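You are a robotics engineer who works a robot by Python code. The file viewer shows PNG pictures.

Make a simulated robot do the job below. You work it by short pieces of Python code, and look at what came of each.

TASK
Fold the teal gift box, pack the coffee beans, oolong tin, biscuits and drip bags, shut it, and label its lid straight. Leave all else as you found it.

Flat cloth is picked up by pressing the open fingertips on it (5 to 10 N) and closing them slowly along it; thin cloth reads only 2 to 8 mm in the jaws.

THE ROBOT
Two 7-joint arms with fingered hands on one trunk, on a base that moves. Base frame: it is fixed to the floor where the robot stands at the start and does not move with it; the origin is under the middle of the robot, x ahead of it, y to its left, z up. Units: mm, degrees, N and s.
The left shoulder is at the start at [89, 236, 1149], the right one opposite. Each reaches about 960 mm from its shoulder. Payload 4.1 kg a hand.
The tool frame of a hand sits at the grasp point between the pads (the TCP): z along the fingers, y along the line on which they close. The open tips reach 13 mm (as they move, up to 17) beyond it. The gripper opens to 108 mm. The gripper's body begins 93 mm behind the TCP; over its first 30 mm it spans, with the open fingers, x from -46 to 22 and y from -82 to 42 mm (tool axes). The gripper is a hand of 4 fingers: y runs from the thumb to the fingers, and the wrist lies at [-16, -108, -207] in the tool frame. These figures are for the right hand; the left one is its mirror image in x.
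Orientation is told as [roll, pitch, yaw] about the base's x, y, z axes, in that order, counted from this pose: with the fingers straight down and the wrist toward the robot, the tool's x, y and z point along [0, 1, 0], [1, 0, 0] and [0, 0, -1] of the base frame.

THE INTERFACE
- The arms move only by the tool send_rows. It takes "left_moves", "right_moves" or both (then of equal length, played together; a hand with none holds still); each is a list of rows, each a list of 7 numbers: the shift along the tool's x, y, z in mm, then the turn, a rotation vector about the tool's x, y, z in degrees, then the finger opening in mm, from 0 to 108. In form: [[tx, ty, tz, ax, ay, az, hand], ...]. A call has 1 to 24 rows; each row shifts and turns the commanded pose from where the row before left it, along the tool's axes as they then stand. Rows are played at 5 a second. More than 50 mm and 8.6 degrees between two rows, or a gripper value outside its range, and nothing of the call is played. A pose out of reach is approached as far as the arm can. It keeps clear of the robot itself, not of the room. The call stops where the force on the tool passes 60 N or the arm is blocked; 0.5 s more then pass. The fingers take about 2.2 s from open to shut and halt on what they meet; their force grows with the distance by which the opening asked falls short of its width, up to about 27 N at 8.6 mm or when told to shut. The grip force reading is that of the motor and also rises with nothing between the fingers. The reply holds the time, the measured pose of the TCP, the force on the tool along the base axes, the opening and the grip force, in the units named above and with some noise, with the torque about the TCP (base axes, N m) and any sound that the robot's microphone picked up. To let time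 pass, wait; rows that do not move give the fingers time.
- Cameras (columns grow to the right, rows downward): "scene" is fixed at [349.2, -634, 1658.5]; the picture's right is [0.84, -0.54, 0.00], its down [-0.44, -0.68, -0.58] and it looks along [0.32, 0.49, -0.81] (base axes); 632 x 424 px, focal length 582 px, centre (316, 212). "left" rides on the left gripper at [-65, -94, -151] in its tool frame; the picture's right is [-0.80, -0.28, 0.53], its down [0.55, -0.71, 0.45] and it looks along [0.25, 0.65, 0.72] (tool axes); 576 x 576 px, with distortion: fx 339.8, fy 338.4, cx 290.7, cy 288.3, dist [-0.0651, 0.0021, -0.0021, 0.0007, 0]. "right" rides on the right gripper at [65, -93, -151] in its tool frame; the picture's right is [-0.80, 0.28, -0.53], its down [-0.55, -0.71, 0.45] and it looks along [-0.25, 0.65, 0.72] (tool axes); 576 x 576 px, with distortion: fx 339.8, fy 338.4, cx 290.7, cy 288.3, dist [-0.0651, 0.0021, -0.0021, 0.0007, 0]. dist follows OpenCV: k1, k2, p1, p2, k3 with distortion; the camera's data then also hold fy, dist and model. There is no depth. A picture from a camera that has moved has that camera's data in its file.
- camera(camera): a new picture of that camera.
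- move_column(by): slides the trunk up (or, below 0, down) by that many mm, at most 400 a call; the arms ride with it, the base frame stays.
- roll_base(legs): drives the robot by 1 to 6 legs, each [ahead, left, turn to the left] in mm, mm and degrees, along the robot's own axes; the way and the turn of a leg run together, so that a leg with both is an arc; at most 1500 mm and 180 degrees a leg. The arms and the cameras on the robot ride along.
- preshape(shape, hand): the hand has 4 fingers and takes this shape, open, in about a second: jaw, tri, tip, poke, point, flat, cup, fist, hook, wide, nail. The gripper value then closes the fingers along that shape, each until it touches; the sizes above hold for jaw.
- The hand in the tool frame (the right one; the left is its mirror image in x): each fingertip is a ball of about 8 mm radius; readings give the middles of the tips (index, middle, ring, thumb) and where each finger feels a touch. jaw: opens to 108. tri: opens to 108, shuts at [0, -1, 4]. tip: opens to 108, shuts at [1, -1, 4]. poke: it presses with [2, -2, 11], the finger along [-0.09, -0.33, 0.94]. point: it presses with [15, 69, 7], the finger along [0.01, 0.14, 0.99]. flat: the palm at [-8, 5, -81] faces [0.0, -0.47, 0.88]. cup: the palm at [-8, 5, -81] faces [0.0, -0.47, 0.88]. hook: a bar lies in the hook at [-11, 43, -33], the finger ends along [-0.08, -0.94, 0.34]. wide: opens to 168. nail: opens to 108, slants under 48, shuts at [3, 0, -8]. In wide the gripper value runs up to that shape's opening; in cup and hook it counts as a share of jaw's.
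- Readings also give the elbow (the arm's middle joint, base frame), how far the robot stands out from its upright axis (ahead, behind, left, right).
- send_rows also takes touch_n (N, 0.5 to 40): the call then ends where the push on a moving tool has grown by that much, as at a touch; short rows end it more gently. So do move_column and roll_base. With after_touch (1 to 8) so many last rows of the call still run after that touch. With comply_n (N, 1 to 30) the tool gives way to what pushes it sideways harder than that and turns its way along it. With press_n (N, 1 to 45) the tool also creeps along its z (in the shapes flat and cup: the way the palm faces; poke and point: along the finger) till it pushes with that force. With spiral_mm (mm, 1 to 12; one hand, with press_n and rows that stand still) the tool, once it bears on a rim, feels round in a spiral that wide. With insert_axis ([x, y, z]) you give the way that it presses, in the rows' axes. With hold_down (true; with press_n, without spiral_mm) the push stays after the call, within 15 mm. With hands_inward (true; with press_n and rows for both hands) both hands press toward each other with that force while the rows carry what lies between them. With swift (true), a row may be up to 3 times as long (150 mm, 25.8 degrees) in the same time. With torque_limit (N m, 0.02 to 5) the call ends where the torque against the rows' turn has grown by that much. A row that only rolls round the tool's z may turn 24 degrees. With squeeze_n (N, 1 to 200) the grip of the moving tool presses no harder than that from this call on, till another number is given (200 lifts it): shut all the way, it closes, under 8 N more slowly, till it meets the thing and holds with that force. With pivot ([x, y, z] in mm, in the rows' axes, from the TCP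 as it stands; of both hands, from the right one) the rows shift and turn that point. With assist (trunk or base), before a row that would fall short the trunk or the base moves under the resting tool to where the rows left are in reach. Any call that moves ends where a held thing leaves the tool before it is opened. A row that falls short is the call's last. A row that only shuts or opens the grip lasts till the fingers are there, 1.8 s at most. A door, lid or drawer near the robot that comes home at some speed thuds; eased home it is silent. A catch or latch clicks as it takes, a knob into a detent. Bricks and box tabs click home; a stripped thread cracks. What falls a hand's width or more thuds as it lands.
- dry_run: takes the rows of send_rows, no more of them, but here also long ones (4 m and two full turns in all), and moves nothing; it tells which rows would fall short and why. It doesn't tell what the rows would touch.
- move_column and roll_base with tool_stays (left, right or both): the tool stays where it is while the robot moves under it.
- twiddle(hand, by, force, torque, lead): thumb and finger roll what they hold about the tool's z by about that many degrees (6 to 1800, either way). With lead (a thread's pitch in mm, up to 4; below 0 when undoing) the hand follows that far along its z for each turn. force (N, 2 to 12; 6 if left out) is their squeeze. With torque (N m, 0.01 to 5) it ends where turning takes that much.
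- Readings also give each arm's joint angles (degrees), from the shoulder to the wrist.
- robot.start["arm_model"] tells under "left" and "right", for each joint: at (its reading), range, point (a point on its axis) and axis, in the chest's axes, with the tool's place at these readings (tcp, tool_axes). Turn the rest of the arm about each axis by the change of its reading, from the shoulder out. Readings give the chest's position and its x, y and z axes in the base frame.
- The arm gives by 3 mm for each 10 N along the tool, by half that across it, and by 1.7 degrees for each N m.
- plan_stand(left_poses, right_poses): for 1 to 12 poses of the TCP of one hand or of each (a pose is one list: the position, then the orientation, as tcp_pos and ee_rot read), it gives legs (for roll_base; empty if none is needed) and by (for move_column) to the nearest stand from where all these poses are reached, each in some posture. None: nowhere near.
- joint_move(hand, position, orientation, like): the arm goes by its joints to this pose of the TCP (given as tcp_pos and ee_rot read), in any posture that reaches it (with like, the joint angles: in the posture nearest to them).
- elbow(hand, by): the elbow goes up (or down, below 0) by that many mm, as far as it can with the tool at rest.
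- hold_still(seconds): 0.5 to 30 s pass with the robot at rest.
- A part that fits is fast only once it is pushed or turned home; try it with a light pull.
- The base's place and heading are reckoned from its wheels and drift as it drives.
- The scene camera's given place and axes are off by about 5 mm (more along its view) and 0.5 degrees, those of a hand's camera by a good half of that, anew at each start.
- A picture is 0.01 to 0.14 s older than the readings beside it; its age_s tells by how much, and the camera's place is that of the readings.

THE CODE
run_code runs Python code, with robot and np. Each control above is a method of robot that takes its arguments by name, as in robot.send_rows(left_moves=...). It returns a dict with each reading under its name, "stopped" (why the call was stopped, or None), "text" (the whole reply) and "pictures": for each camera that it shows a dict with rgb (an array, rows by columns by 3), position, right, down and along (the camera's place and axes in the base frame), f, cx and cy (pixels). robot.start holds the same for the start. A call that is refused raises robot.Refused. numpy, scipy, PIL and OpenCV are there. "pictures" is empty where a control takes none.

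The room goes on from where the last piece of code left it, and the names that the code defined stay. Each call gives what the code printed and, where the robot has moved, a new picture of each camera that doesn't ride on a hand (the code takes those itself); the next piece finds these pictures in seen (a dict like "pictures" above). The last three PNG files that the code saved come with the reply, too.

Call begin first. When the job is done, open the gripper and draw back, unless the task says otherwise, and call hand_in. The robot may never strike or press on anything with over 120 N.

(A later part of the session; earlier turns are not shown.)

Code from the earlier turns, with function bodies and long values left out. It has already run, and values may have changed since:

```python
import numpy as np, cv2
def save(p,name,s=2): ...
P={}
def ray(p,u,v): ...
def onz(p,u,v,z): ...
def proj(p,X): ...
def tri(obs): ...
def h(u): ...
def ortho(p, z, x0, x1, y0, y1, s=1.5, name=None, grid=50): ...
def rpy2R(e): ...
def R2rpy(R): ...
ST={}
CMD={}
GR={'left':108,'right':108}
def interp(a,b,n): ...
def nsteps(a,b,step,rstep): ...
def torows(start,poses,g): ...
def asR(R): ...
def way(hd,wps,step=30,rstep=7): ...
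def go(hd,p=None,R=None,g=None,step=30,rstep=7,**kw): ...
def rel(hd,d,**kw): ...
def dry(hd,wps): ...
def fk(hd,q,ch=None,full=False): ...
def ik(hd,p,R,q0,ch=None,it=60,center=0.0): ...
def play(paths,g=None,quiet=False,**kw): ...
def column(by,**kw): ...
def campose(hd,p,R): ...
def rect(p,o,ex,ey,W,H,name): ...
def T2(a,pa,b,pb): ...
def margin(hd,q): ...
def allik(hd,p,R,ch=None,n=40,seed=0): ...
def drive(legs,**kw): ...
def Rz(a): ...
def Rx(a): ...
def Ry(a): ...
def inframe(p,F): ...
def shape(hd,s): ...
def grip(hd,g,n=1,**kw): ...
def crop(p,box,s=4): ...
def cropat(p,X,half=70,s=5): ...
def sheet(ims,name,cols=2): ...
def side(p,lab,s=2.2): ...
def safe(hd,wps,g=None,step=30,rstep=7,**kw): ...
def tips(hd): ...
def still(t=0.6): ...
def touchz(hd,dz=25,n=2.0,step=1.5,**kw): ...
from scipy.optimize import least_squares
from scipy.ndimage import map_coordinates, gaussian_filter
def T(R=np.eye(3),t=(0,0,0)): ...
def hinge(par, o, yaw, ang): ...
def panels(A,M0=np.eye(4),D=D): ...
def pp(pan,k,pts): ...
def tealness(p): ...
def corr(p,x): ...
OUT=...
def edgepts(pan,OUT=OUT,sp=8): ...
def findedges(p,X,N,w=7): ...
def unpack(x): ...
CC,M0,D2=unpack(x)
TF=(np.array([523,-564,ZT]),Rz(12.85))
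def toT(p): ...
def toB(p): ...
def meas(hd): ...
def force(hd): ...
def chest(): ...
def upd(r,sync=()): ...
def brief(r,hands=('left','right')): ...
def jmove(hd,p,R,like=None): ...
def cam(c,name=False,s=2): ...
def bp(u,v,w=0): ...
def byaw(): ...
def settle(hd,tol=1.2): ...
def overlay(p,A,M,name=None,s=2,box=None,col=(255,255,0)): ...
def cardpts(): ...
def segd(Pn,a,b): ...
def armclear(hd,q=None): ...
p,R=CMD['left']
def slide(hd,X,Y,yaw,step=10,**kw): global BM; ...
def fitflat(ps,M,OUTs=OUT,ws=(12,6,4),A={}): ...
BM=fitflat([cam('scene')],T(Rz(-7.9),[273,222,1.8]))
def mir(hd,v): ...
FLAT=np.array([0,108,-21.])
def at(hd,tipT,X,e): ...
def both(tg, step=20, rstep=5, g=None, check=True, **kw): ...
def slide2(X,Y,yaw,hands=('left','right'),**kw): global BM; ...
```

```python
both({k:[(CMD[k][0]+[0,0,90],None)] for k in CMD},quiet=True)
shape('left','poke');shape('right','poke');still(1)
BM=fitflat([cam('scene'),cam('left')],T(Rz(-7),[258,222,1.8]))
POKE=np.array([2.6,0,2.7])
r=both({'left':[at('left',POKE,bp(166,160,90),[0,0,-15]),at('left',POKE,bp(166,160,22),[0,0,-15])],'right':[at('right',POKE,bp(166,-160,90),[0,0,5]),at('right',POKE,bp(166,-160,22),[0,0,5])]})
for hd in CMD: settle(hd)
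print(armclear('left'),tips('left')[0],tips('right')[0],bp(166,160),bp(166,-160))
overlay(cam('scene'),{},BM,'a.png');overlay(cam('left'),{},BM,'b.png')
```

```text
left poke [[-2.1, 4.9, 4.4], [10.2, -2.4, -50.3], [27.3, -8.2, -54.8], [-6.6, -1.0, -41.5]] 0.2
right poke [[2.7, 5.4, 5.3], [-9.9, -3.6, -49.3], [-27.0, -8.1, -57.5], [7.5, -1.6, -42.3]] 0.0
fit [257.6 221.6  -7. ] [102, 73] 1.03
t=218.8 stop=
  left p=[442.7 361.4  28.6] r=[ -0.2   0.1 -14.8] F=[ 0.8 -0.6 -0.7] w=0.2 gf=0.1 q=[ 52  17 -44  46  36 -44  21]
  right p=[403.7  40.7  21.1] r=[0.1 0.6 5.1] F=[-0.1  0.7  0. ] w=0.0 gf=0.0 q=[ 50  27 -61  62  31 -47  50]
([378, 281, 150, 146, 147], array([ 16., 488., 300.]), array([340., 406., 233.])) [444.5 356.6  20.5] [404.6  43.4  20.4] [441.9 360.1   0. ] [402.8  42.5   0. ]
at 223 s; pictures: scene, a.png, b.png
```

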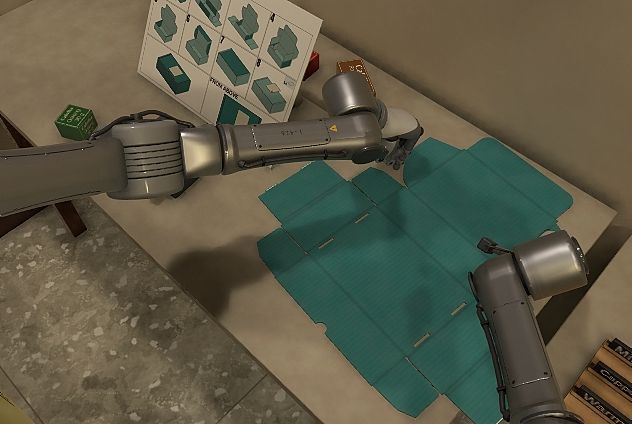

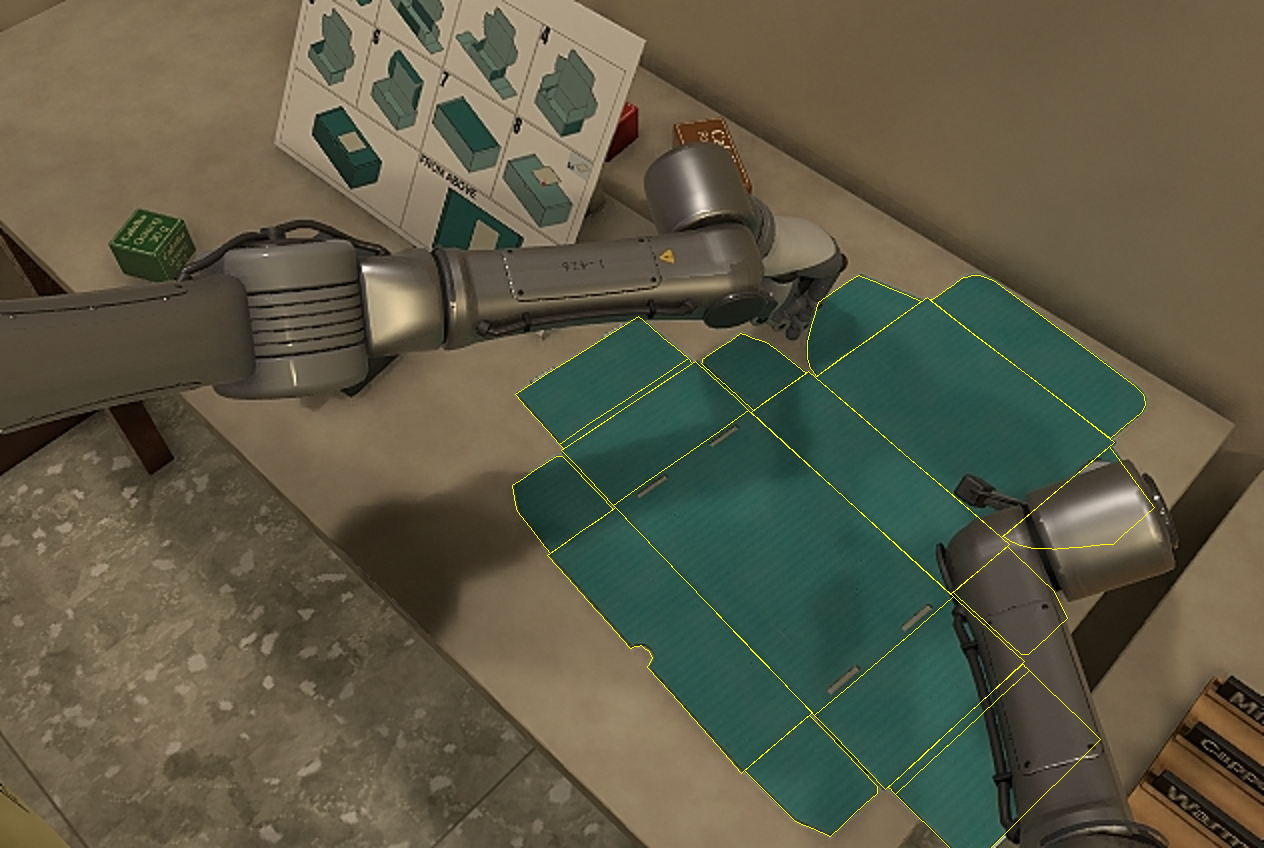

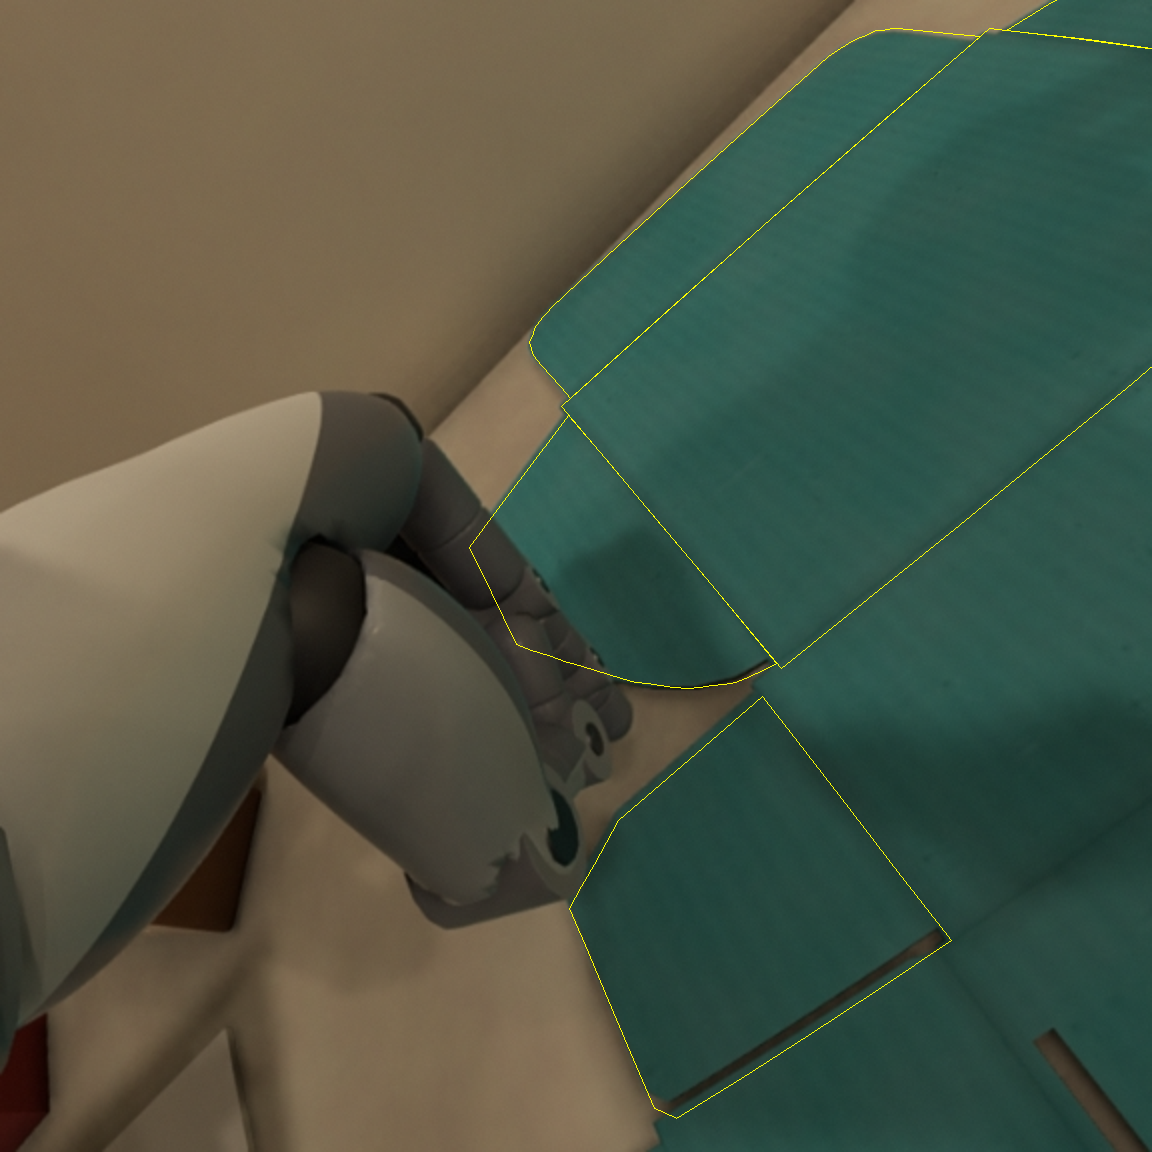

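```python
for hd in('left','right'):
    rel(hd,[-2,2 if hd=='left' else -2,0],quiet=True);touchz(hd,20,2)
c=np.array([BM[0,3],BM[1,3],0])
def pulltg(X,Y,yaw,uv):
    out={}
    for k in uv:
        p,R=CMD[k];tip=p+R@mir(k,POKE);t=np.array([X,Y,0])+Rz(yaw)@np.array([*uv[k],0]);t[2]=tip[2]
        out[k]=[(p+t-tip,R)]
    return out
UV={'left':(156.5,162),'right':(156.5,-162)}
both(pulltg(200,218,-3.5,UV),step=6,press_n=2.5)
overlay(cam('scene'),{},T(Rz(-3.5),[200,218,1.8]),'a.png')
```

```text
t=226.5 stop=stopped in row 12 (left hand): the force on the tool changed by as muc
  left p=[441.9 364.5  10.7] r=[ -0.1  -0.1 -15.2] F=[-0.3  0.4  0.5] w=0.2 gf=0.1 q=[ 52  16 -45  43  36 -42  19]
  > left_touch: [[-5.9, 4.4, 12.6], -, -, -]
t=229.8 stop=stopped in row 11 (right hand): the force on the tool changed by as mu
  right p=[401.5  36.5  11.8] r=[-0.1  0.2  5.4] F=[-0.7  0.8  1. ] w=0.0 gf=0.0 q=[ 49  27 -62  62  30 -46  51]
  > right_touch: [[5.2, 5.2, 13.0], -, -, -]
t=232.9 stop=
  left p=[365.3 370.6  10.8] r=[ -0.1  -0.2 -14.9] F=[-0.8  0.5  0.6] w=0.2 gf=0.1 q=[ 38  23 -42  71  25 -52  29]
  right p=[344.9  46.7  12.9] r=[-0.1  0.2  5.4] F=[-1.8 -0.4  2.7] w=0.0 gf=0.1 q=[ 43  31 -61  77  23 -53  57]
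  > left_touch: [[-3.1, -1.1, 10.1], -, -, -]
  > right_touch: [[2.6, 1.8, 10.3], -, -, -]
at 233 s; pictures: scene, a.png
```

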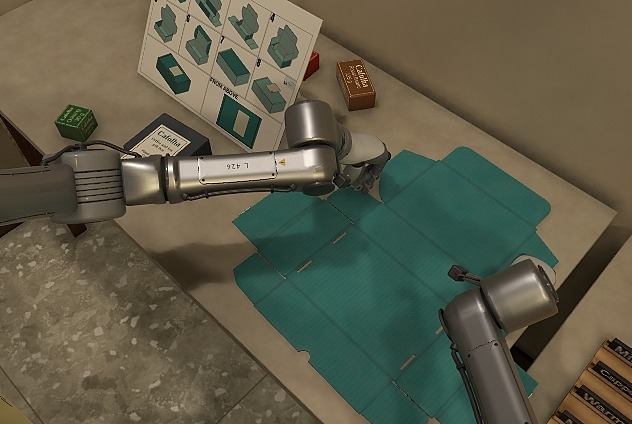

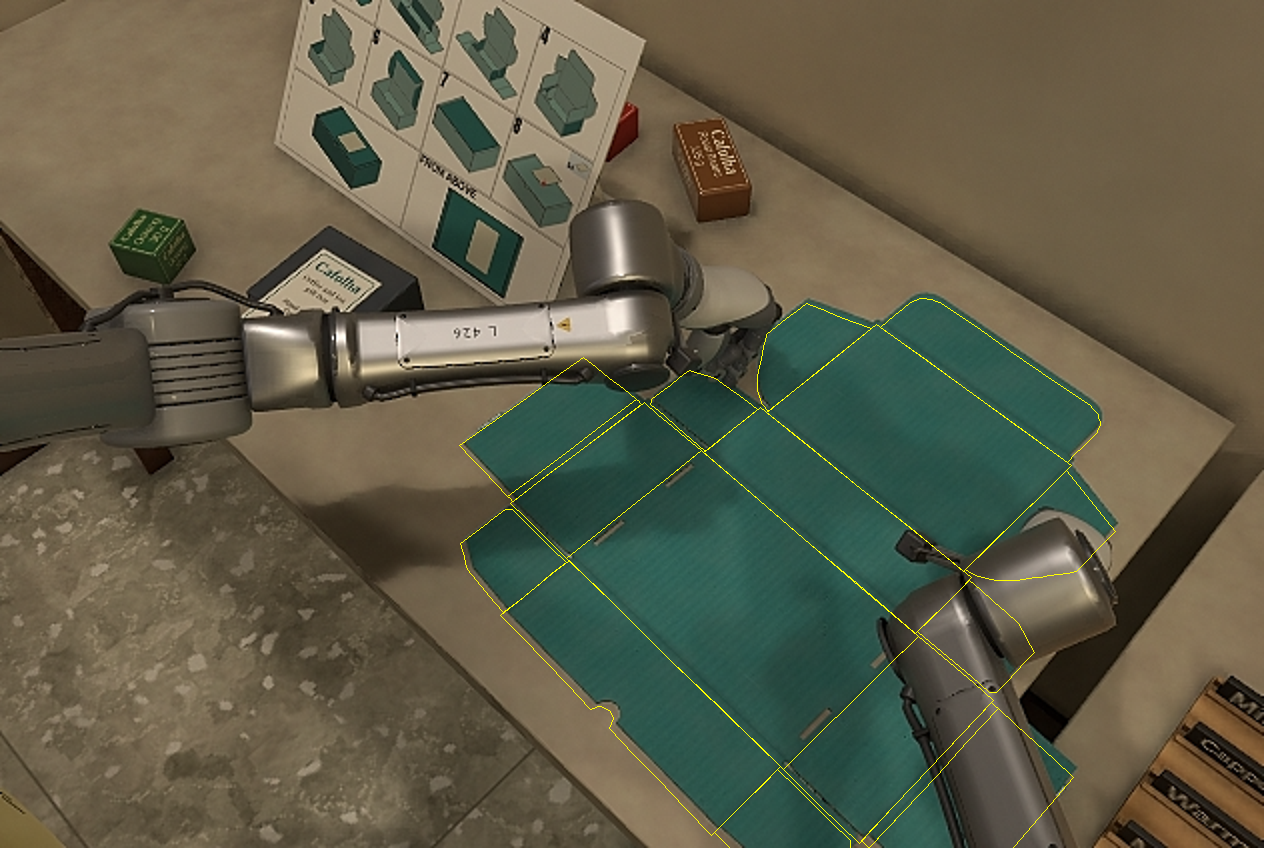

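```python
both(pulltg(114,214,0,UV),step=6,press_n=2.5)
both({k:[(CMD[k][0]+[4,0,4],None),(CMD[k][0]+[0,0,150],None)] for k in CMD},quiet=True)
safe('right',[([150,-120,260],[0,0,15])],quiet=True)
safe('left',[([160,380,260],[0,5,-25])],quiet=True);still()
BM=fitflat([cam('scene'),cam('left')],T(Rz(0),[118,214,1.8]))
overlay(P['scene'],{},BM,'a.png');overlay(P['left'],{},BM,'b.png')
```

```text
t=236.6 stop=
  left p=[272.4 381.1  13.6] r=[ -0.1  -0.2 -14.9] F=[1.  0.3 0.3] w=0.2 gf=0.1 q=[ 25  28 -41  92  18 -60  34]
  right p=[270.5  49.5  12.4] r=[-0.2  0.2  5.2] F=[0.4 0.4 2.8] w=0.0 gf=0.1 q=[ 35  36 -60  93  15 -60  62]
  > left_touch: [[-3.2, 1.8, 11.1], -, -, -]
  > right_touch: [[2.2, 3.4, 11.1], -, -, -]
fit [123.1 215.9   0.5] [87, 82] 0.54
at 244 s; pictures: scene, a.png, b.png
```

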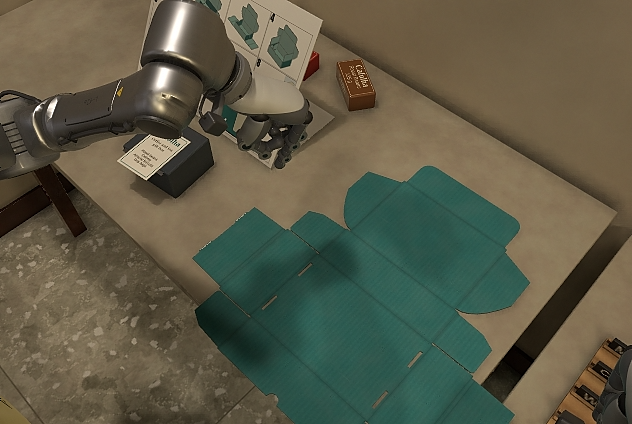

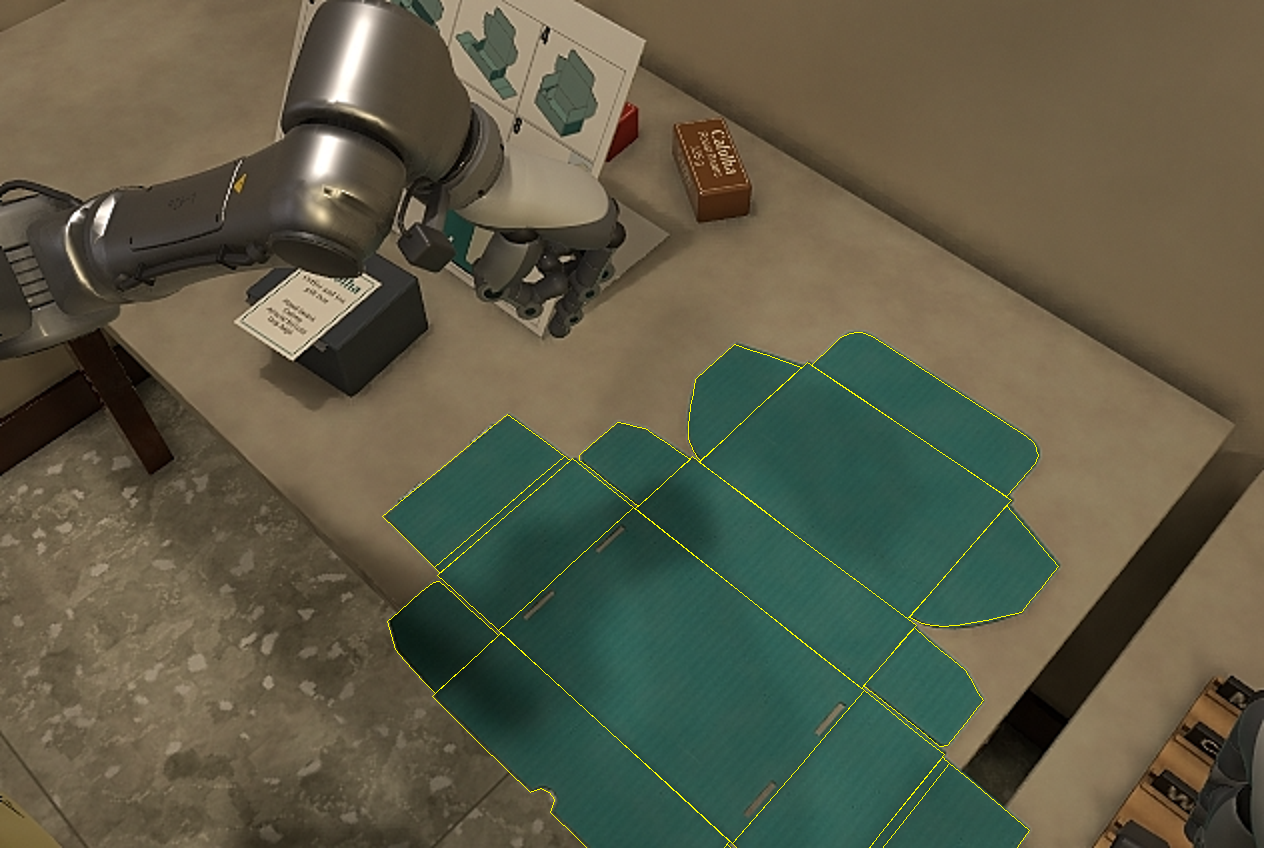

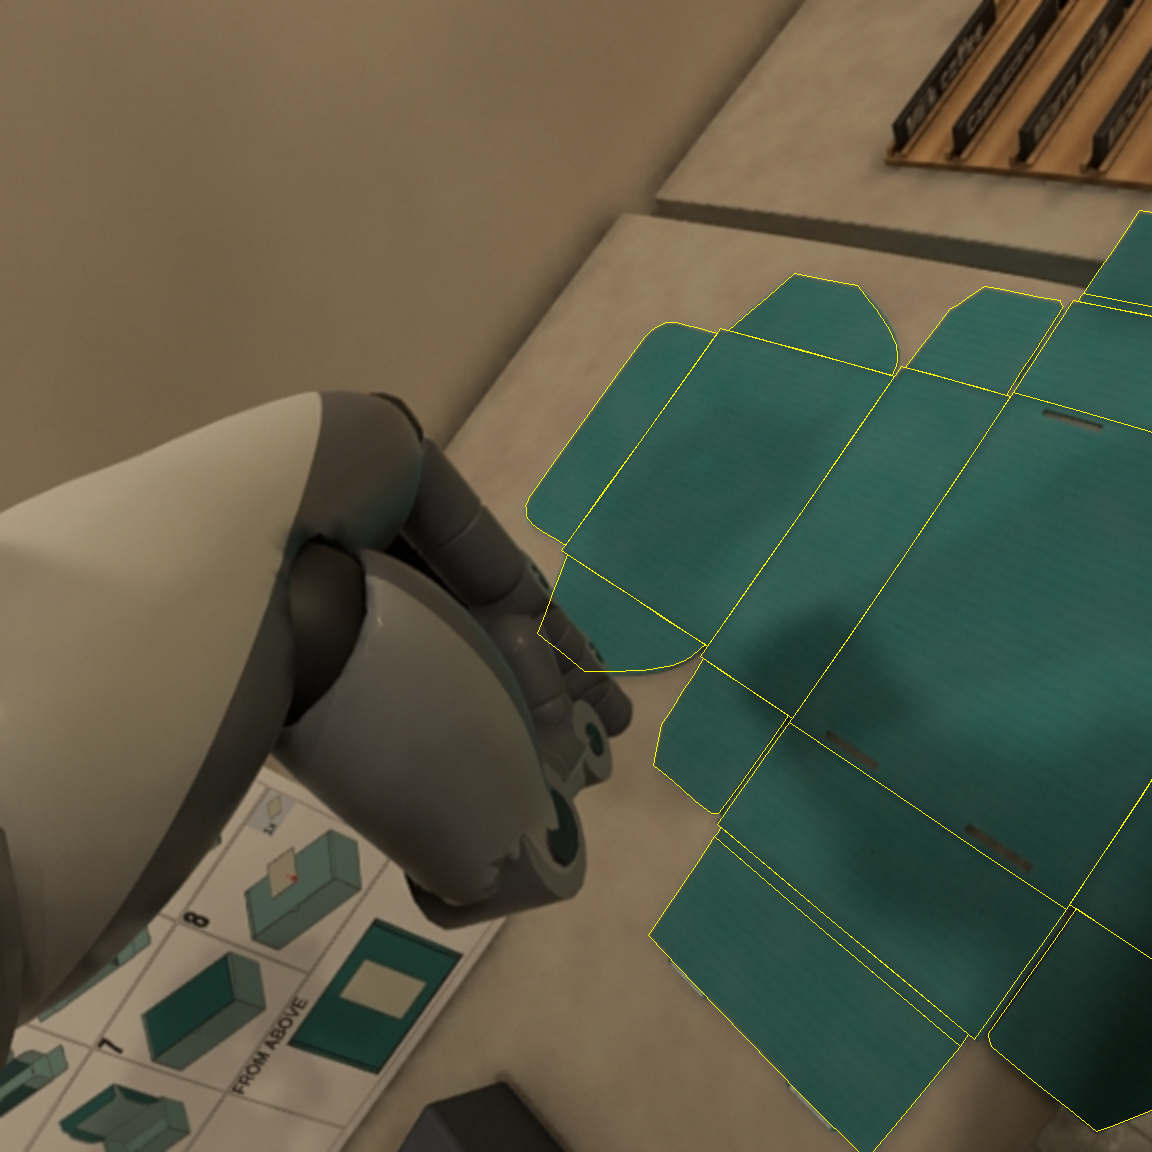

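```python
SC={k:v for k,v in P['scene'].items() if k!='rgb'}
def cam(c,name=False,s=2):
    p=robot.camera(camera=c)['pictures'][c]
    p=dict(SC,rgb=p['rgb']) if c=='scene' else inframe(corr(p,CC[c]),TF); P[c]=p
    if name: save(p,name,s)
    return p
def rereg(Mtrue,Mseen):
    global TF
    Dm=Mseen@np.linalg.inv(Mtrue); print('shift',Dm[:2,3],np.degrees(np.arctan2(Dm[1,0],Dm[0,0])))
    TF=(TF[0]+TF[1]@np.array([Dm[0,3],Dm[1,3],0]),TF[1]@Dm[:3,:3])
    for hd in CMD: CMD[hd]=meas(hd)
drive([[-140,0,0]])
safe('right',[([90,40,280],[0,5,25])],quiet=True);safe('left',[([90,400,280],[0,5,-25])],quiet=True);still()
Ml=fitflat([cam('left')],BM);Mr=fitflat([cam('right')],BM);Mb=fitflat([P['left'],P['right']],BM)
rereg(BM,Mb);print(chest()[0])
```

```text
t=245.5 stop=
  left p=[ 20.4 378.  260.5] r=[ -0.    5.1 -24.9] F=[ 0.  -0.4  0.8] w=0.2 gf=0.1 q=[  34   40  -30  133   44 -100   39]
  right p=[   8.9 -121.4  260.1] r=[-0.1 -0.1 15. ] F=[ 0.4 -0.6 -0.1] w=0.0 gf=0.1 q=[ 26  80 -36 135  50 -61  50]
[-43.4, -474.9, 12.4] [-40.2, -473.8, 1289.6]
fit [123.2 215.4   0.4] [95] 0.29
fit [124.4 213.7   0.4] [97] 0.3
fit [123.8 214.4   0.5] [91, 95] 0.47
shift [ 0.8 -1.5] 0.034395421305046185
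[-526.6  216.4  508.9]
at 250 s; pictures: scene
```

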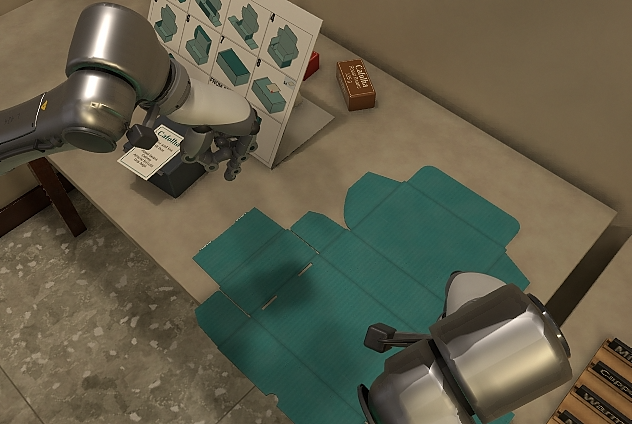

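```python
shape('left','jaw');shape('right','nail');grip('right',48)
def hold(hd,u,v,yaw,pitch=-1.8,dz=3.5,via=90):
    t=bp(u,v,24)
    r=safe(hd,[(t+[0,0,via],[0,pitch,byaw()+yaw]),(t,None)],quiet=True)
    if not r or r['bad']: return None
    settle(hd); rel(hd,[0,0,-22],step=1.5,touch_n=2.5,quiet=True); rel(hd,[0,0,-dz],quiet=True); r=still(); brief(r,(hd,)); return r
hold('left',25,50,-70)
TH=np.array([-2,-32,-9.])
def Fpose(th,r,v=-60,off=9.5,p0=-25,k=0.3):
    a=np.radians(th); u=-81-r*np.cos(a)-off*np.sin(a); w=1+r*np.sin(a)-off*np.cos(a)
    return at('right',TH,bp(u,v,w),[0,p0+k*th,byaw()])
p0,R0_=Fpose(0,95,off=13)
r=dry('right',[(p0+[0,0,100],R0_),(p0,R0_),Fpose(0,62,off=13)]+[Fpose(t,62) for t in(30,60,90,120)])
if 'every row' in r['text']:
    safe('right',[(p0+[0,0,100],R0_),(p0+[0,0,30],R0_)],quiet=True);settle('right')
    go('right',p0,step=5,touch_n=3);print(tips('right'))
    overlay(cam('right'),{},BM,'a.png',1.5);overlay(cam('left'),{},BM,'b.png',1.5)
```

```text
left jaw [[-7.3, 58.6, 4.8], [10.9, 55.1, 5.2], [27.9, 57.1, 1.3], [7.6, -59.0, 2.0]] 102.6
right nail [[-0.1, 60.6, 2.7], [-9.3, -3.4, -51.0], [-26.6, -8.5, -58.7], [-6.3, -59.8, 2.2]] 102.6
right grip 48 -> 47.8 0.1 [[-0.2, 31.2, -8.1], [-9.3, -3.4, -51.0], [-27.0, -6.5, -59.9], [-1.8, -32.8, -8.7]]
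t=261.0 stop=stopped in row 11 (left hand): the force on the tool changed by as muc
  left p=[148.  265.3  14.1] r=[ -0.1  -1.7 -69.4] F=[ 0.4 -0.1  1.1] w=107.6 gf=0.1 q=[ 40  23 -44  77  62 -57 -31]
  > left_touch: [-, -, -, [7.5, -61.9, 9.5]]
t=262.3 stop=
  left p=[146.8 266.4  12.2] r=[  0.1  -2.1 -69.3] F=[-0.2  1.   4.7] w=107.5 gf=0.0 q=[ 40  23 -43  77  62 -57 -32]
  > left_mean force: [0.58, 0.43, 5.05]
  > left_touch: [-, [11.0, 64.4, 12.5], -, [7.7, -64.8, 6.7]]
  > right_mean force: [0.21, -0.01, -0.24]
every row is in reach
right fingertips at the last pose, as now bent (base frame): [[612.0, -383.0, 828.0], [589.0, -399.0, 877.0], [592.0, -416.0, 887.0], [552.0, -400.0, 842.0]]
t=269.7 stop=
  right p=[-19.  156.8  -7.3] r=[ -0.4 -25.2   1. ] F=[ 0.3 -0.2  0. ] w=48.6 gf=0.1 q=[ 18  28 -75 100 -40 -71  94]
  > left_touch: [-, [11.6, 63.6, 13.0], -, [3.8, -67.0, 8.3]]
[[  5.8 157.1  13.3]
 [-43.6 147.4  37.5]
 [-50.  129.7  44.3]
 [-52.3 154.5 -13.4]]
at 270 s; pictures: scene, a.png, b.png
```

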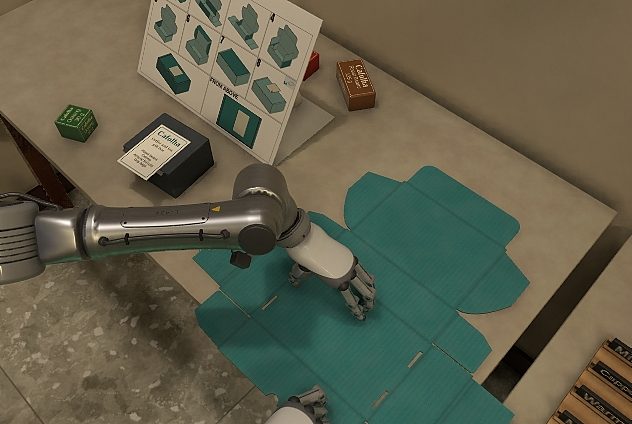

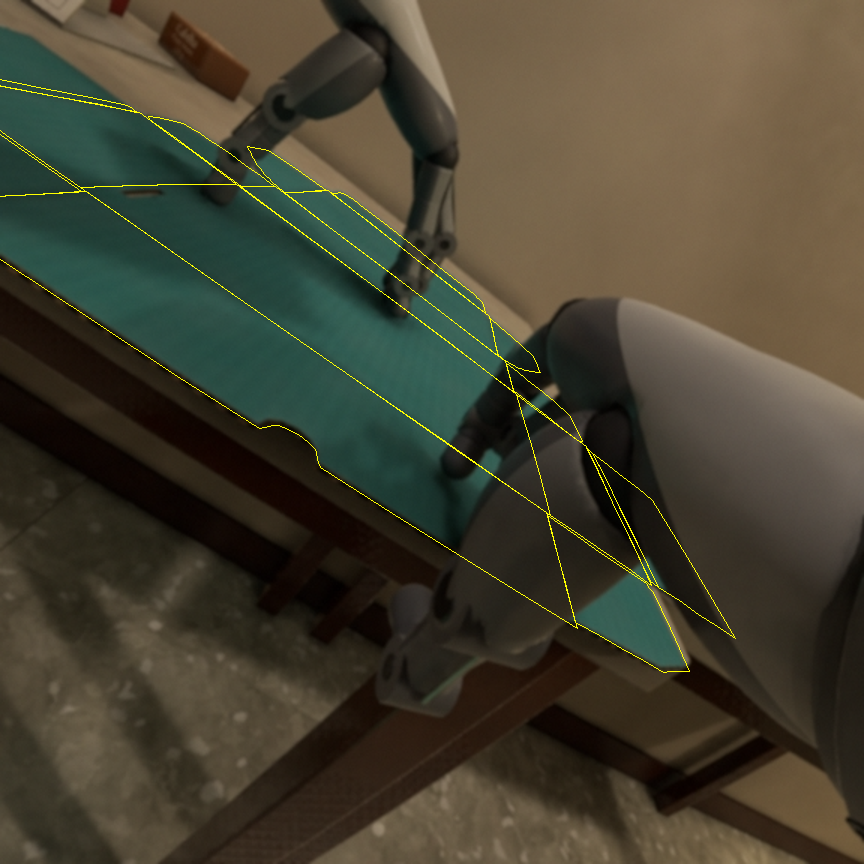

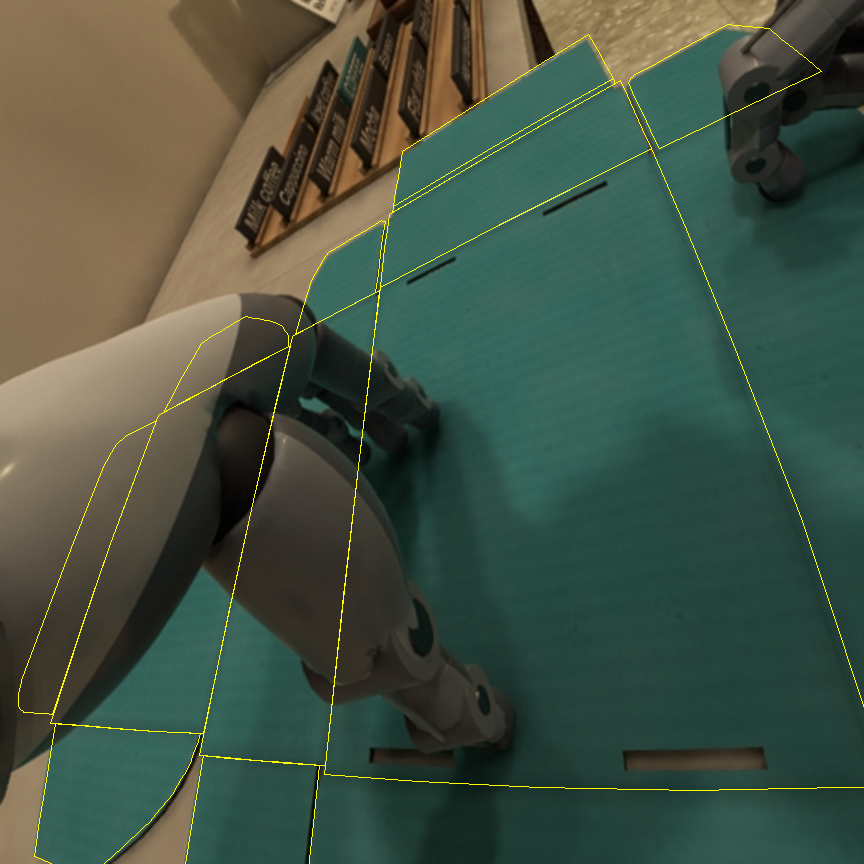

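```python
rel('left',[0,0,-2],quiet=True)
go('right',*Fpose(0,62,off=13),step=5,touch_n=4)
for a,b in[(0,20),(20,40),(40,60)]:
    r=play({'right':[Fpose(t,62) for t in np.arange(a+4,b+.1,4)]},touch_n=8,quiet=True)
    r=still(1);print(b,TF[1].T@r['right_mean force'],r.get('right_touch'),tips('right')[3])
overlay(cam('right'),{'F':60},BM,'a.png',1.5);overlay(cam('left'),{'F':60},BM,'b.png',1.5)
```

```text
t=274.6 stop=
  right p=[ 12.3 158.2  -6.1] r=[ -0.4 -25.2   1. ] F=[ 0.  -0.3 -0.5] w=48.6 gf=0.0 q=[ 21  27 -74  96 -37 -68  94]
  > left_touch: [-, [10.3, 64.3, 12.6], -, [4.1, -67.1, 9.3]]
20 [-0.3 -0.8 -4.5] [None, None, None, [-1.8, -31.5, -15.4]] [-20.3 155.4  11.2]
40 [-2.4 -2.  -4.9] [None, None, None, [-1.9, -28.3, -14.2]] [-10.2 153.9  32.7]
60 [-3.  -1.9 -4.1] [None, None, None, [-1.9, -25.4, -11.9]] [  3.5 157.   49.5]
at 283 s; pictures: scene, a.png, b.png
```

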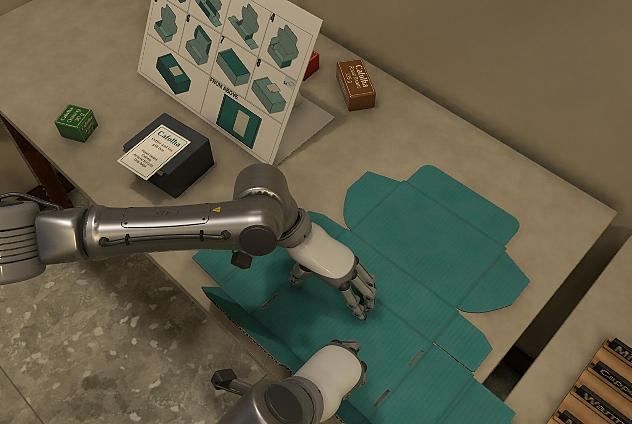

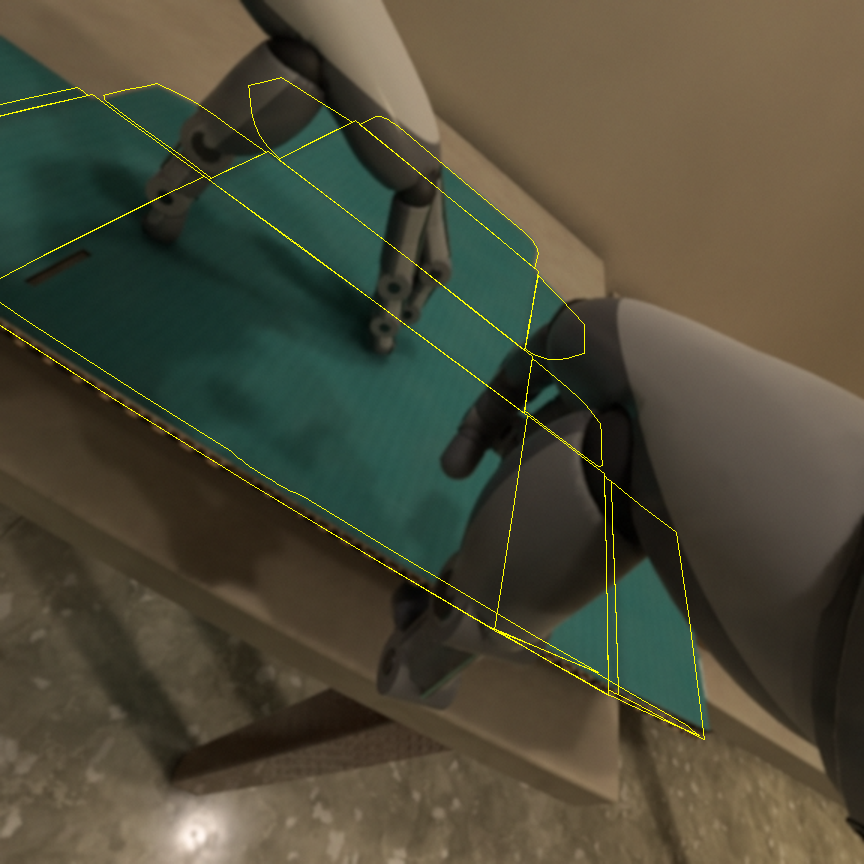

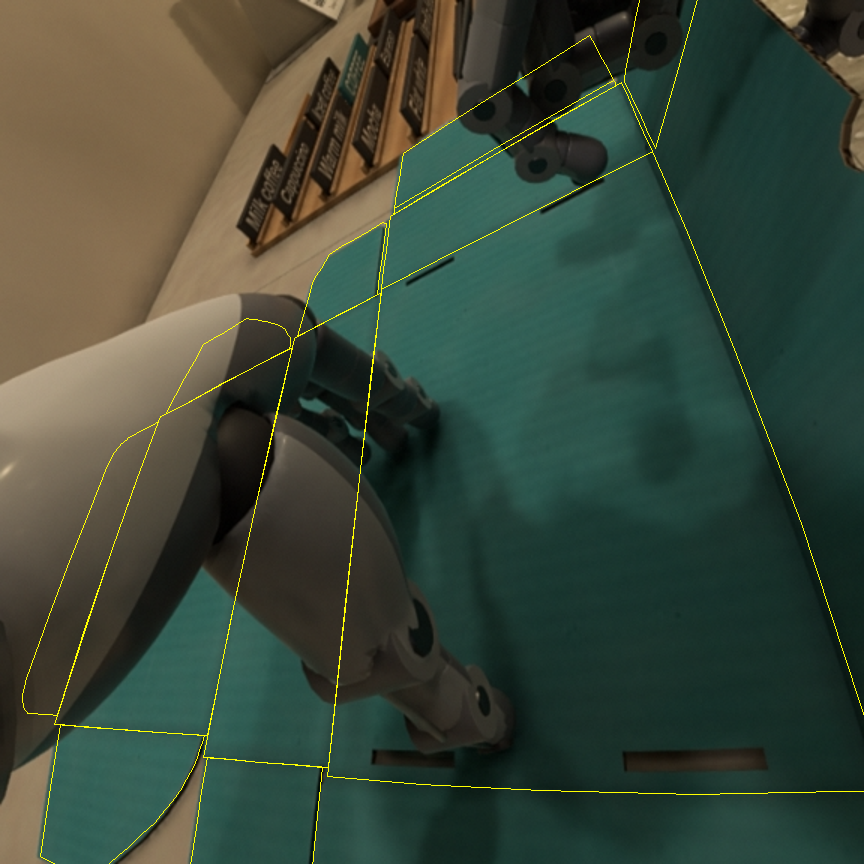

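```python
rel('left',[0,0,-3],quiet=True);r=still();print(r['left_mean force'])
for a,b in[(60,80),(80,100)]:
    r=play({'right':[Fpose(t,62) for t in np.arange(a+4,b+.1,4)]},touch_n=8,quiet=True)
    r=still(1);print(b,TF[1].T@r['right_mean force'],r.get('right_touch'),tips('right')[3],r['left_mean force'])
s1=cam('scene');l1=cam('left')
for b in(95,90,85,80,75,70,60):
    r=play({'right':[Fpose(b,62)]},quiet=True)
    r=still(0.6);print(b,TF[1].T@r['right_mean force'],r.get('right_touch'),tips('right')[3])
    if not r.get('right_touch') or r['right_touch'][3] is None: break
sheet([overlay(s1,{'F':100},BM,None,3,(170,230,470,424)),overlay(cam('scene'),{'F':80},BM,None,3,(170,230,470,424))],'a.png',1);overlay(cam('left'),{'F':80},BM,'b.png',1.5)
```

```text
[-1.66, 0.32, 18.11]
80 [-3.3 -0.8 -3.5] [None, None, None, [-1.0, -24.6, -10.3]] [ 22.1 154.2  59.6] [0.04, -0.24, 17.74]
100 [-3.5 -1.1 -1.4] [None, None, None, [-1.1, -24.0, -9.1]] [ 44.1 156.1  63.8] [-0.35, 0.4, 17.7]
95 [-1.9 -0.5 -0.3] [None, None, None, [-0.9, -24.3, -8.8]] [ 36.9 157.   62.9]
90 [-1.6 -0.3 -0.2] [None, None, None, [-1.1, -25.4, -10.2]] [ 32.8 155.7  63.4]
85 [-1.8 -0.3  0.4] [None, None, None, [-1.1, -24.0, -10.4]] [ 27.7 157.7  61.9]
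80 [-1.2  0.1  0.2] [None, None, None, [-1.9, -25.3, -8.9]] [ 22.6 156.6  59.7]
75 [-0.4 -0.3 -0.2] [None, None, None, [-1.0, -23.1, -11.2]] [ 18.1 156.6  58.3]
70 [ 0.  -0.  -0.6] None [ 12.2 156.2  55.5]
at 300 s; pictures: scene, a.png, b.png
```

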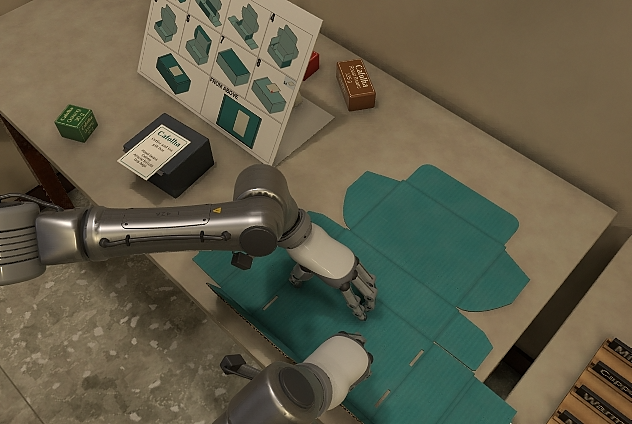

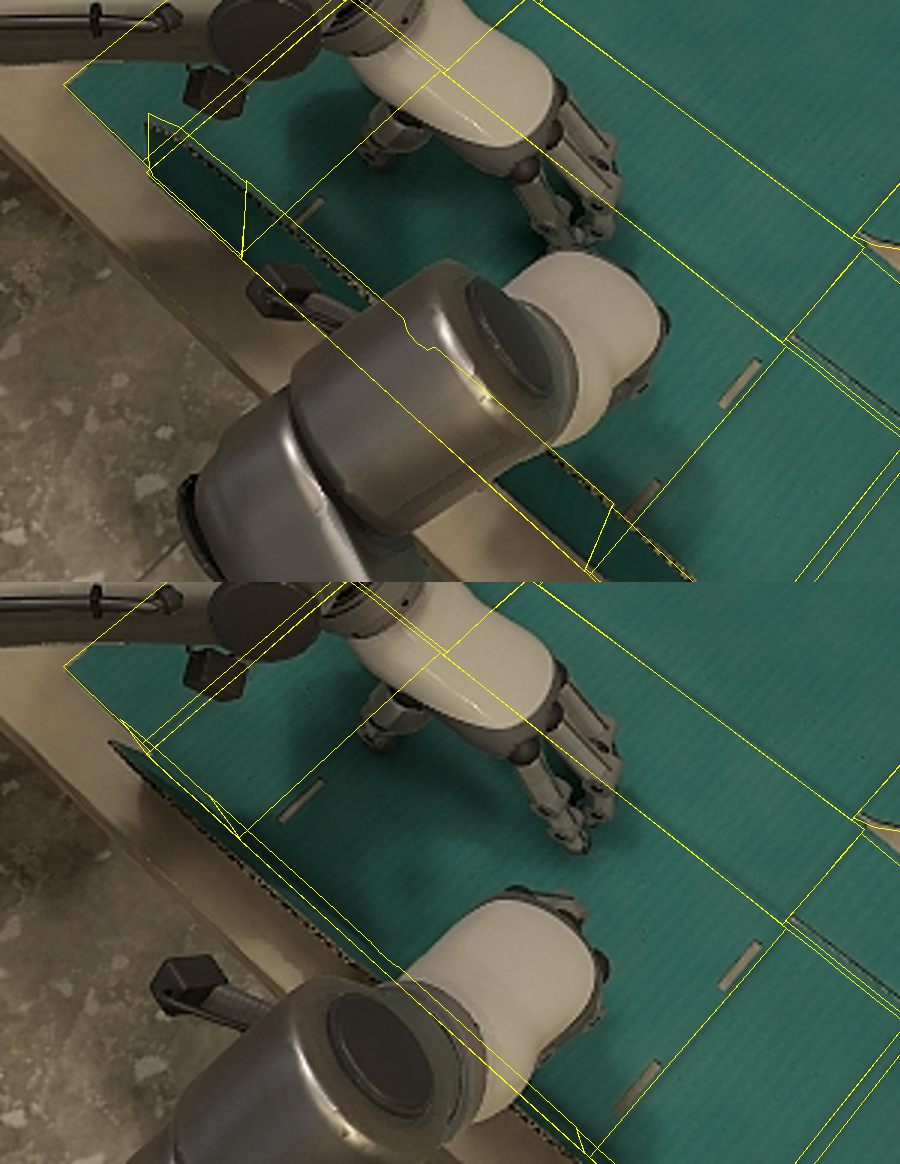

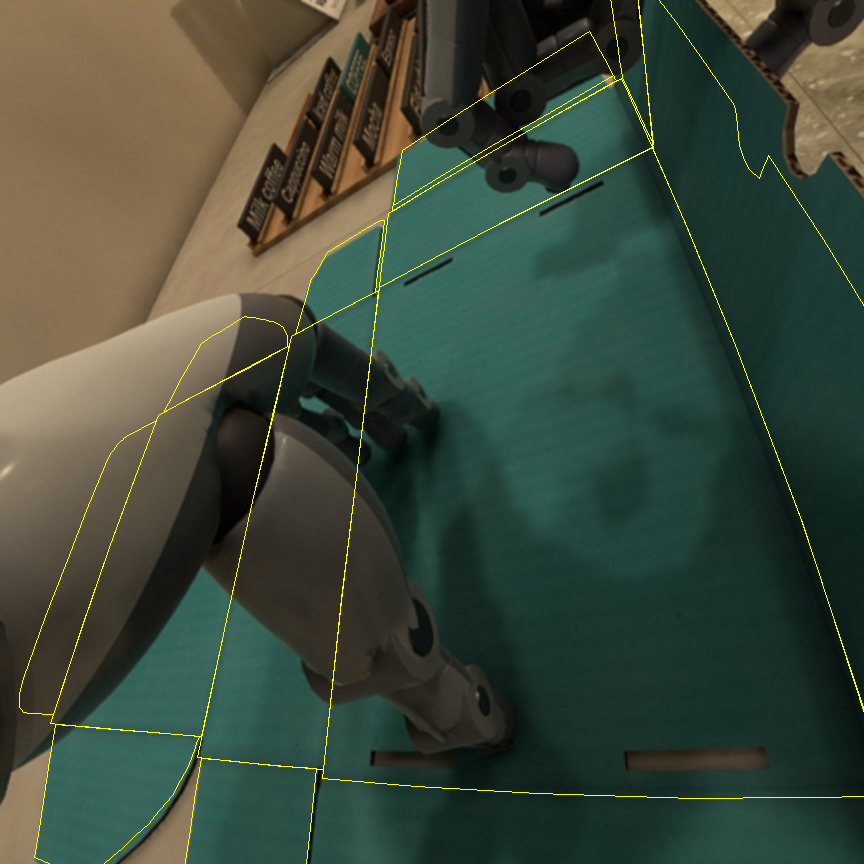

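```python
r=play({'right':[Fpose(t,62) for t in np.arange(74,120.1,4.6)]},touch_n=8,quiet=True)
r=still(1);print(TF[1].T@r['right_mean force'],r.get('right_touch'),tips('right')[3])
s1=cam('scene')
play({'right':[Fpose(t,62) for t in np.arange(114,77,-6)]},quiet=True);still(1)
def gradimg(p):
    if '_g' not in p:
        im=p['rgb'].astype(float); im=np.log(im+12)
        p['_g']=(np.stack([gaussian_filter(im[...,c],0.8,order=(0,1)) for c in range(3)],-1),np.stack([gaussian_filter(im[...,c],0.8,order=(1,0)) for c in range(3)],-1))
    return p['_g']
def escore(p,pan,keys,skip0=True):
    gx,gy=gradimg(p);tot=0;cnt=0
    for k in keys:
        poly=np.array(pan[k][1],float)
        for i in range(len(poly)):
            a,b=poly[i],poly[(i+1)%len(poly)]
            if k!='base' and a[0]==0 and b[0]==0: continue
            n=max(2,int(np.linalg.norm(b-a)/3));q=a+(b-a)*((np.arange(n)+.5)/n)[:,None]
            X=pp(pan,k,q);uv=proj(p,X);t=uv[-1]-uv[0];t/=np.linalg.norm(t)+1e-9
            ok=(uv[:,0]>1)&(uv[:,1]>1)&(uv[:,0]<gx.shape[1]-2)&(uv[:,1]<gx.shape[0]-2)&(((X-p['position'])@p['along'])>0.55*np.linalg.norm(X-p['position'],axis=1))
            if not ok.any(): continue
            u=uv[ok];v=np.stack([map_coordinates(gx[...,c],[u[:,1],u[:,0]],order=1)*t[1]-map_coordinates(gy[...,c],[u[:,1],u[:,0]],order=1)*t[0] for c in range(3)],1)
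            tot+=np.minimum(np.linalg.norm(v,axis=1),0.15).sum();cnt+=ok.sum()
    return tot/max(cnt,30)
def scan(ps,A,M,key,lo,hi,keys=None,st=0.5):
    out=[]
    th=np.arange(lo,hi+.01,st);pans=[panels({**A,key:t},M) for t in th]
    for p in ps:
        s=np.array([escore(p,pan,keys or [key]) for pan in pans]);s=gaussian_filter(s,1.0/st);out.append(s)
    tot=np.sum(out,0);print(key,'best',th[tot.argmax()],[(float(th[s.argmax()]),round(float(s.max()/np.median(s)),1)) for s in out]);return float(th[tot.argmax()])
A={}
scan([s1],A,BM,'F',95,130,['F','FL','FR'])
ps=[cam('scene'),cam('left'),cam('right')]
A['F']=scan(ps,A,BM,'F',70,110,['F','FL','FR'])
sheet([overlay(s1,{'F':116},BM,None,3,(170,230,470,424)),overlay(ps[0],A,BM,None,3,(170,230,470,424))],'a.png',1);overlay(ps[1],A,BM,'b.png',1.5)
```

```text
[-4.3 -0.5 -0.4] [None, None, None, [-1.8, -26.0, -6.6]] [ 64.6 157.9  58.1]
F best 119.5 [(119.5, 1.5)]
F best 82.5 [(82.5, 1.8), (83.5, 2.0), (81.5, 2.0)]
at 310 s; pictures: scene, a.png, b.png
```

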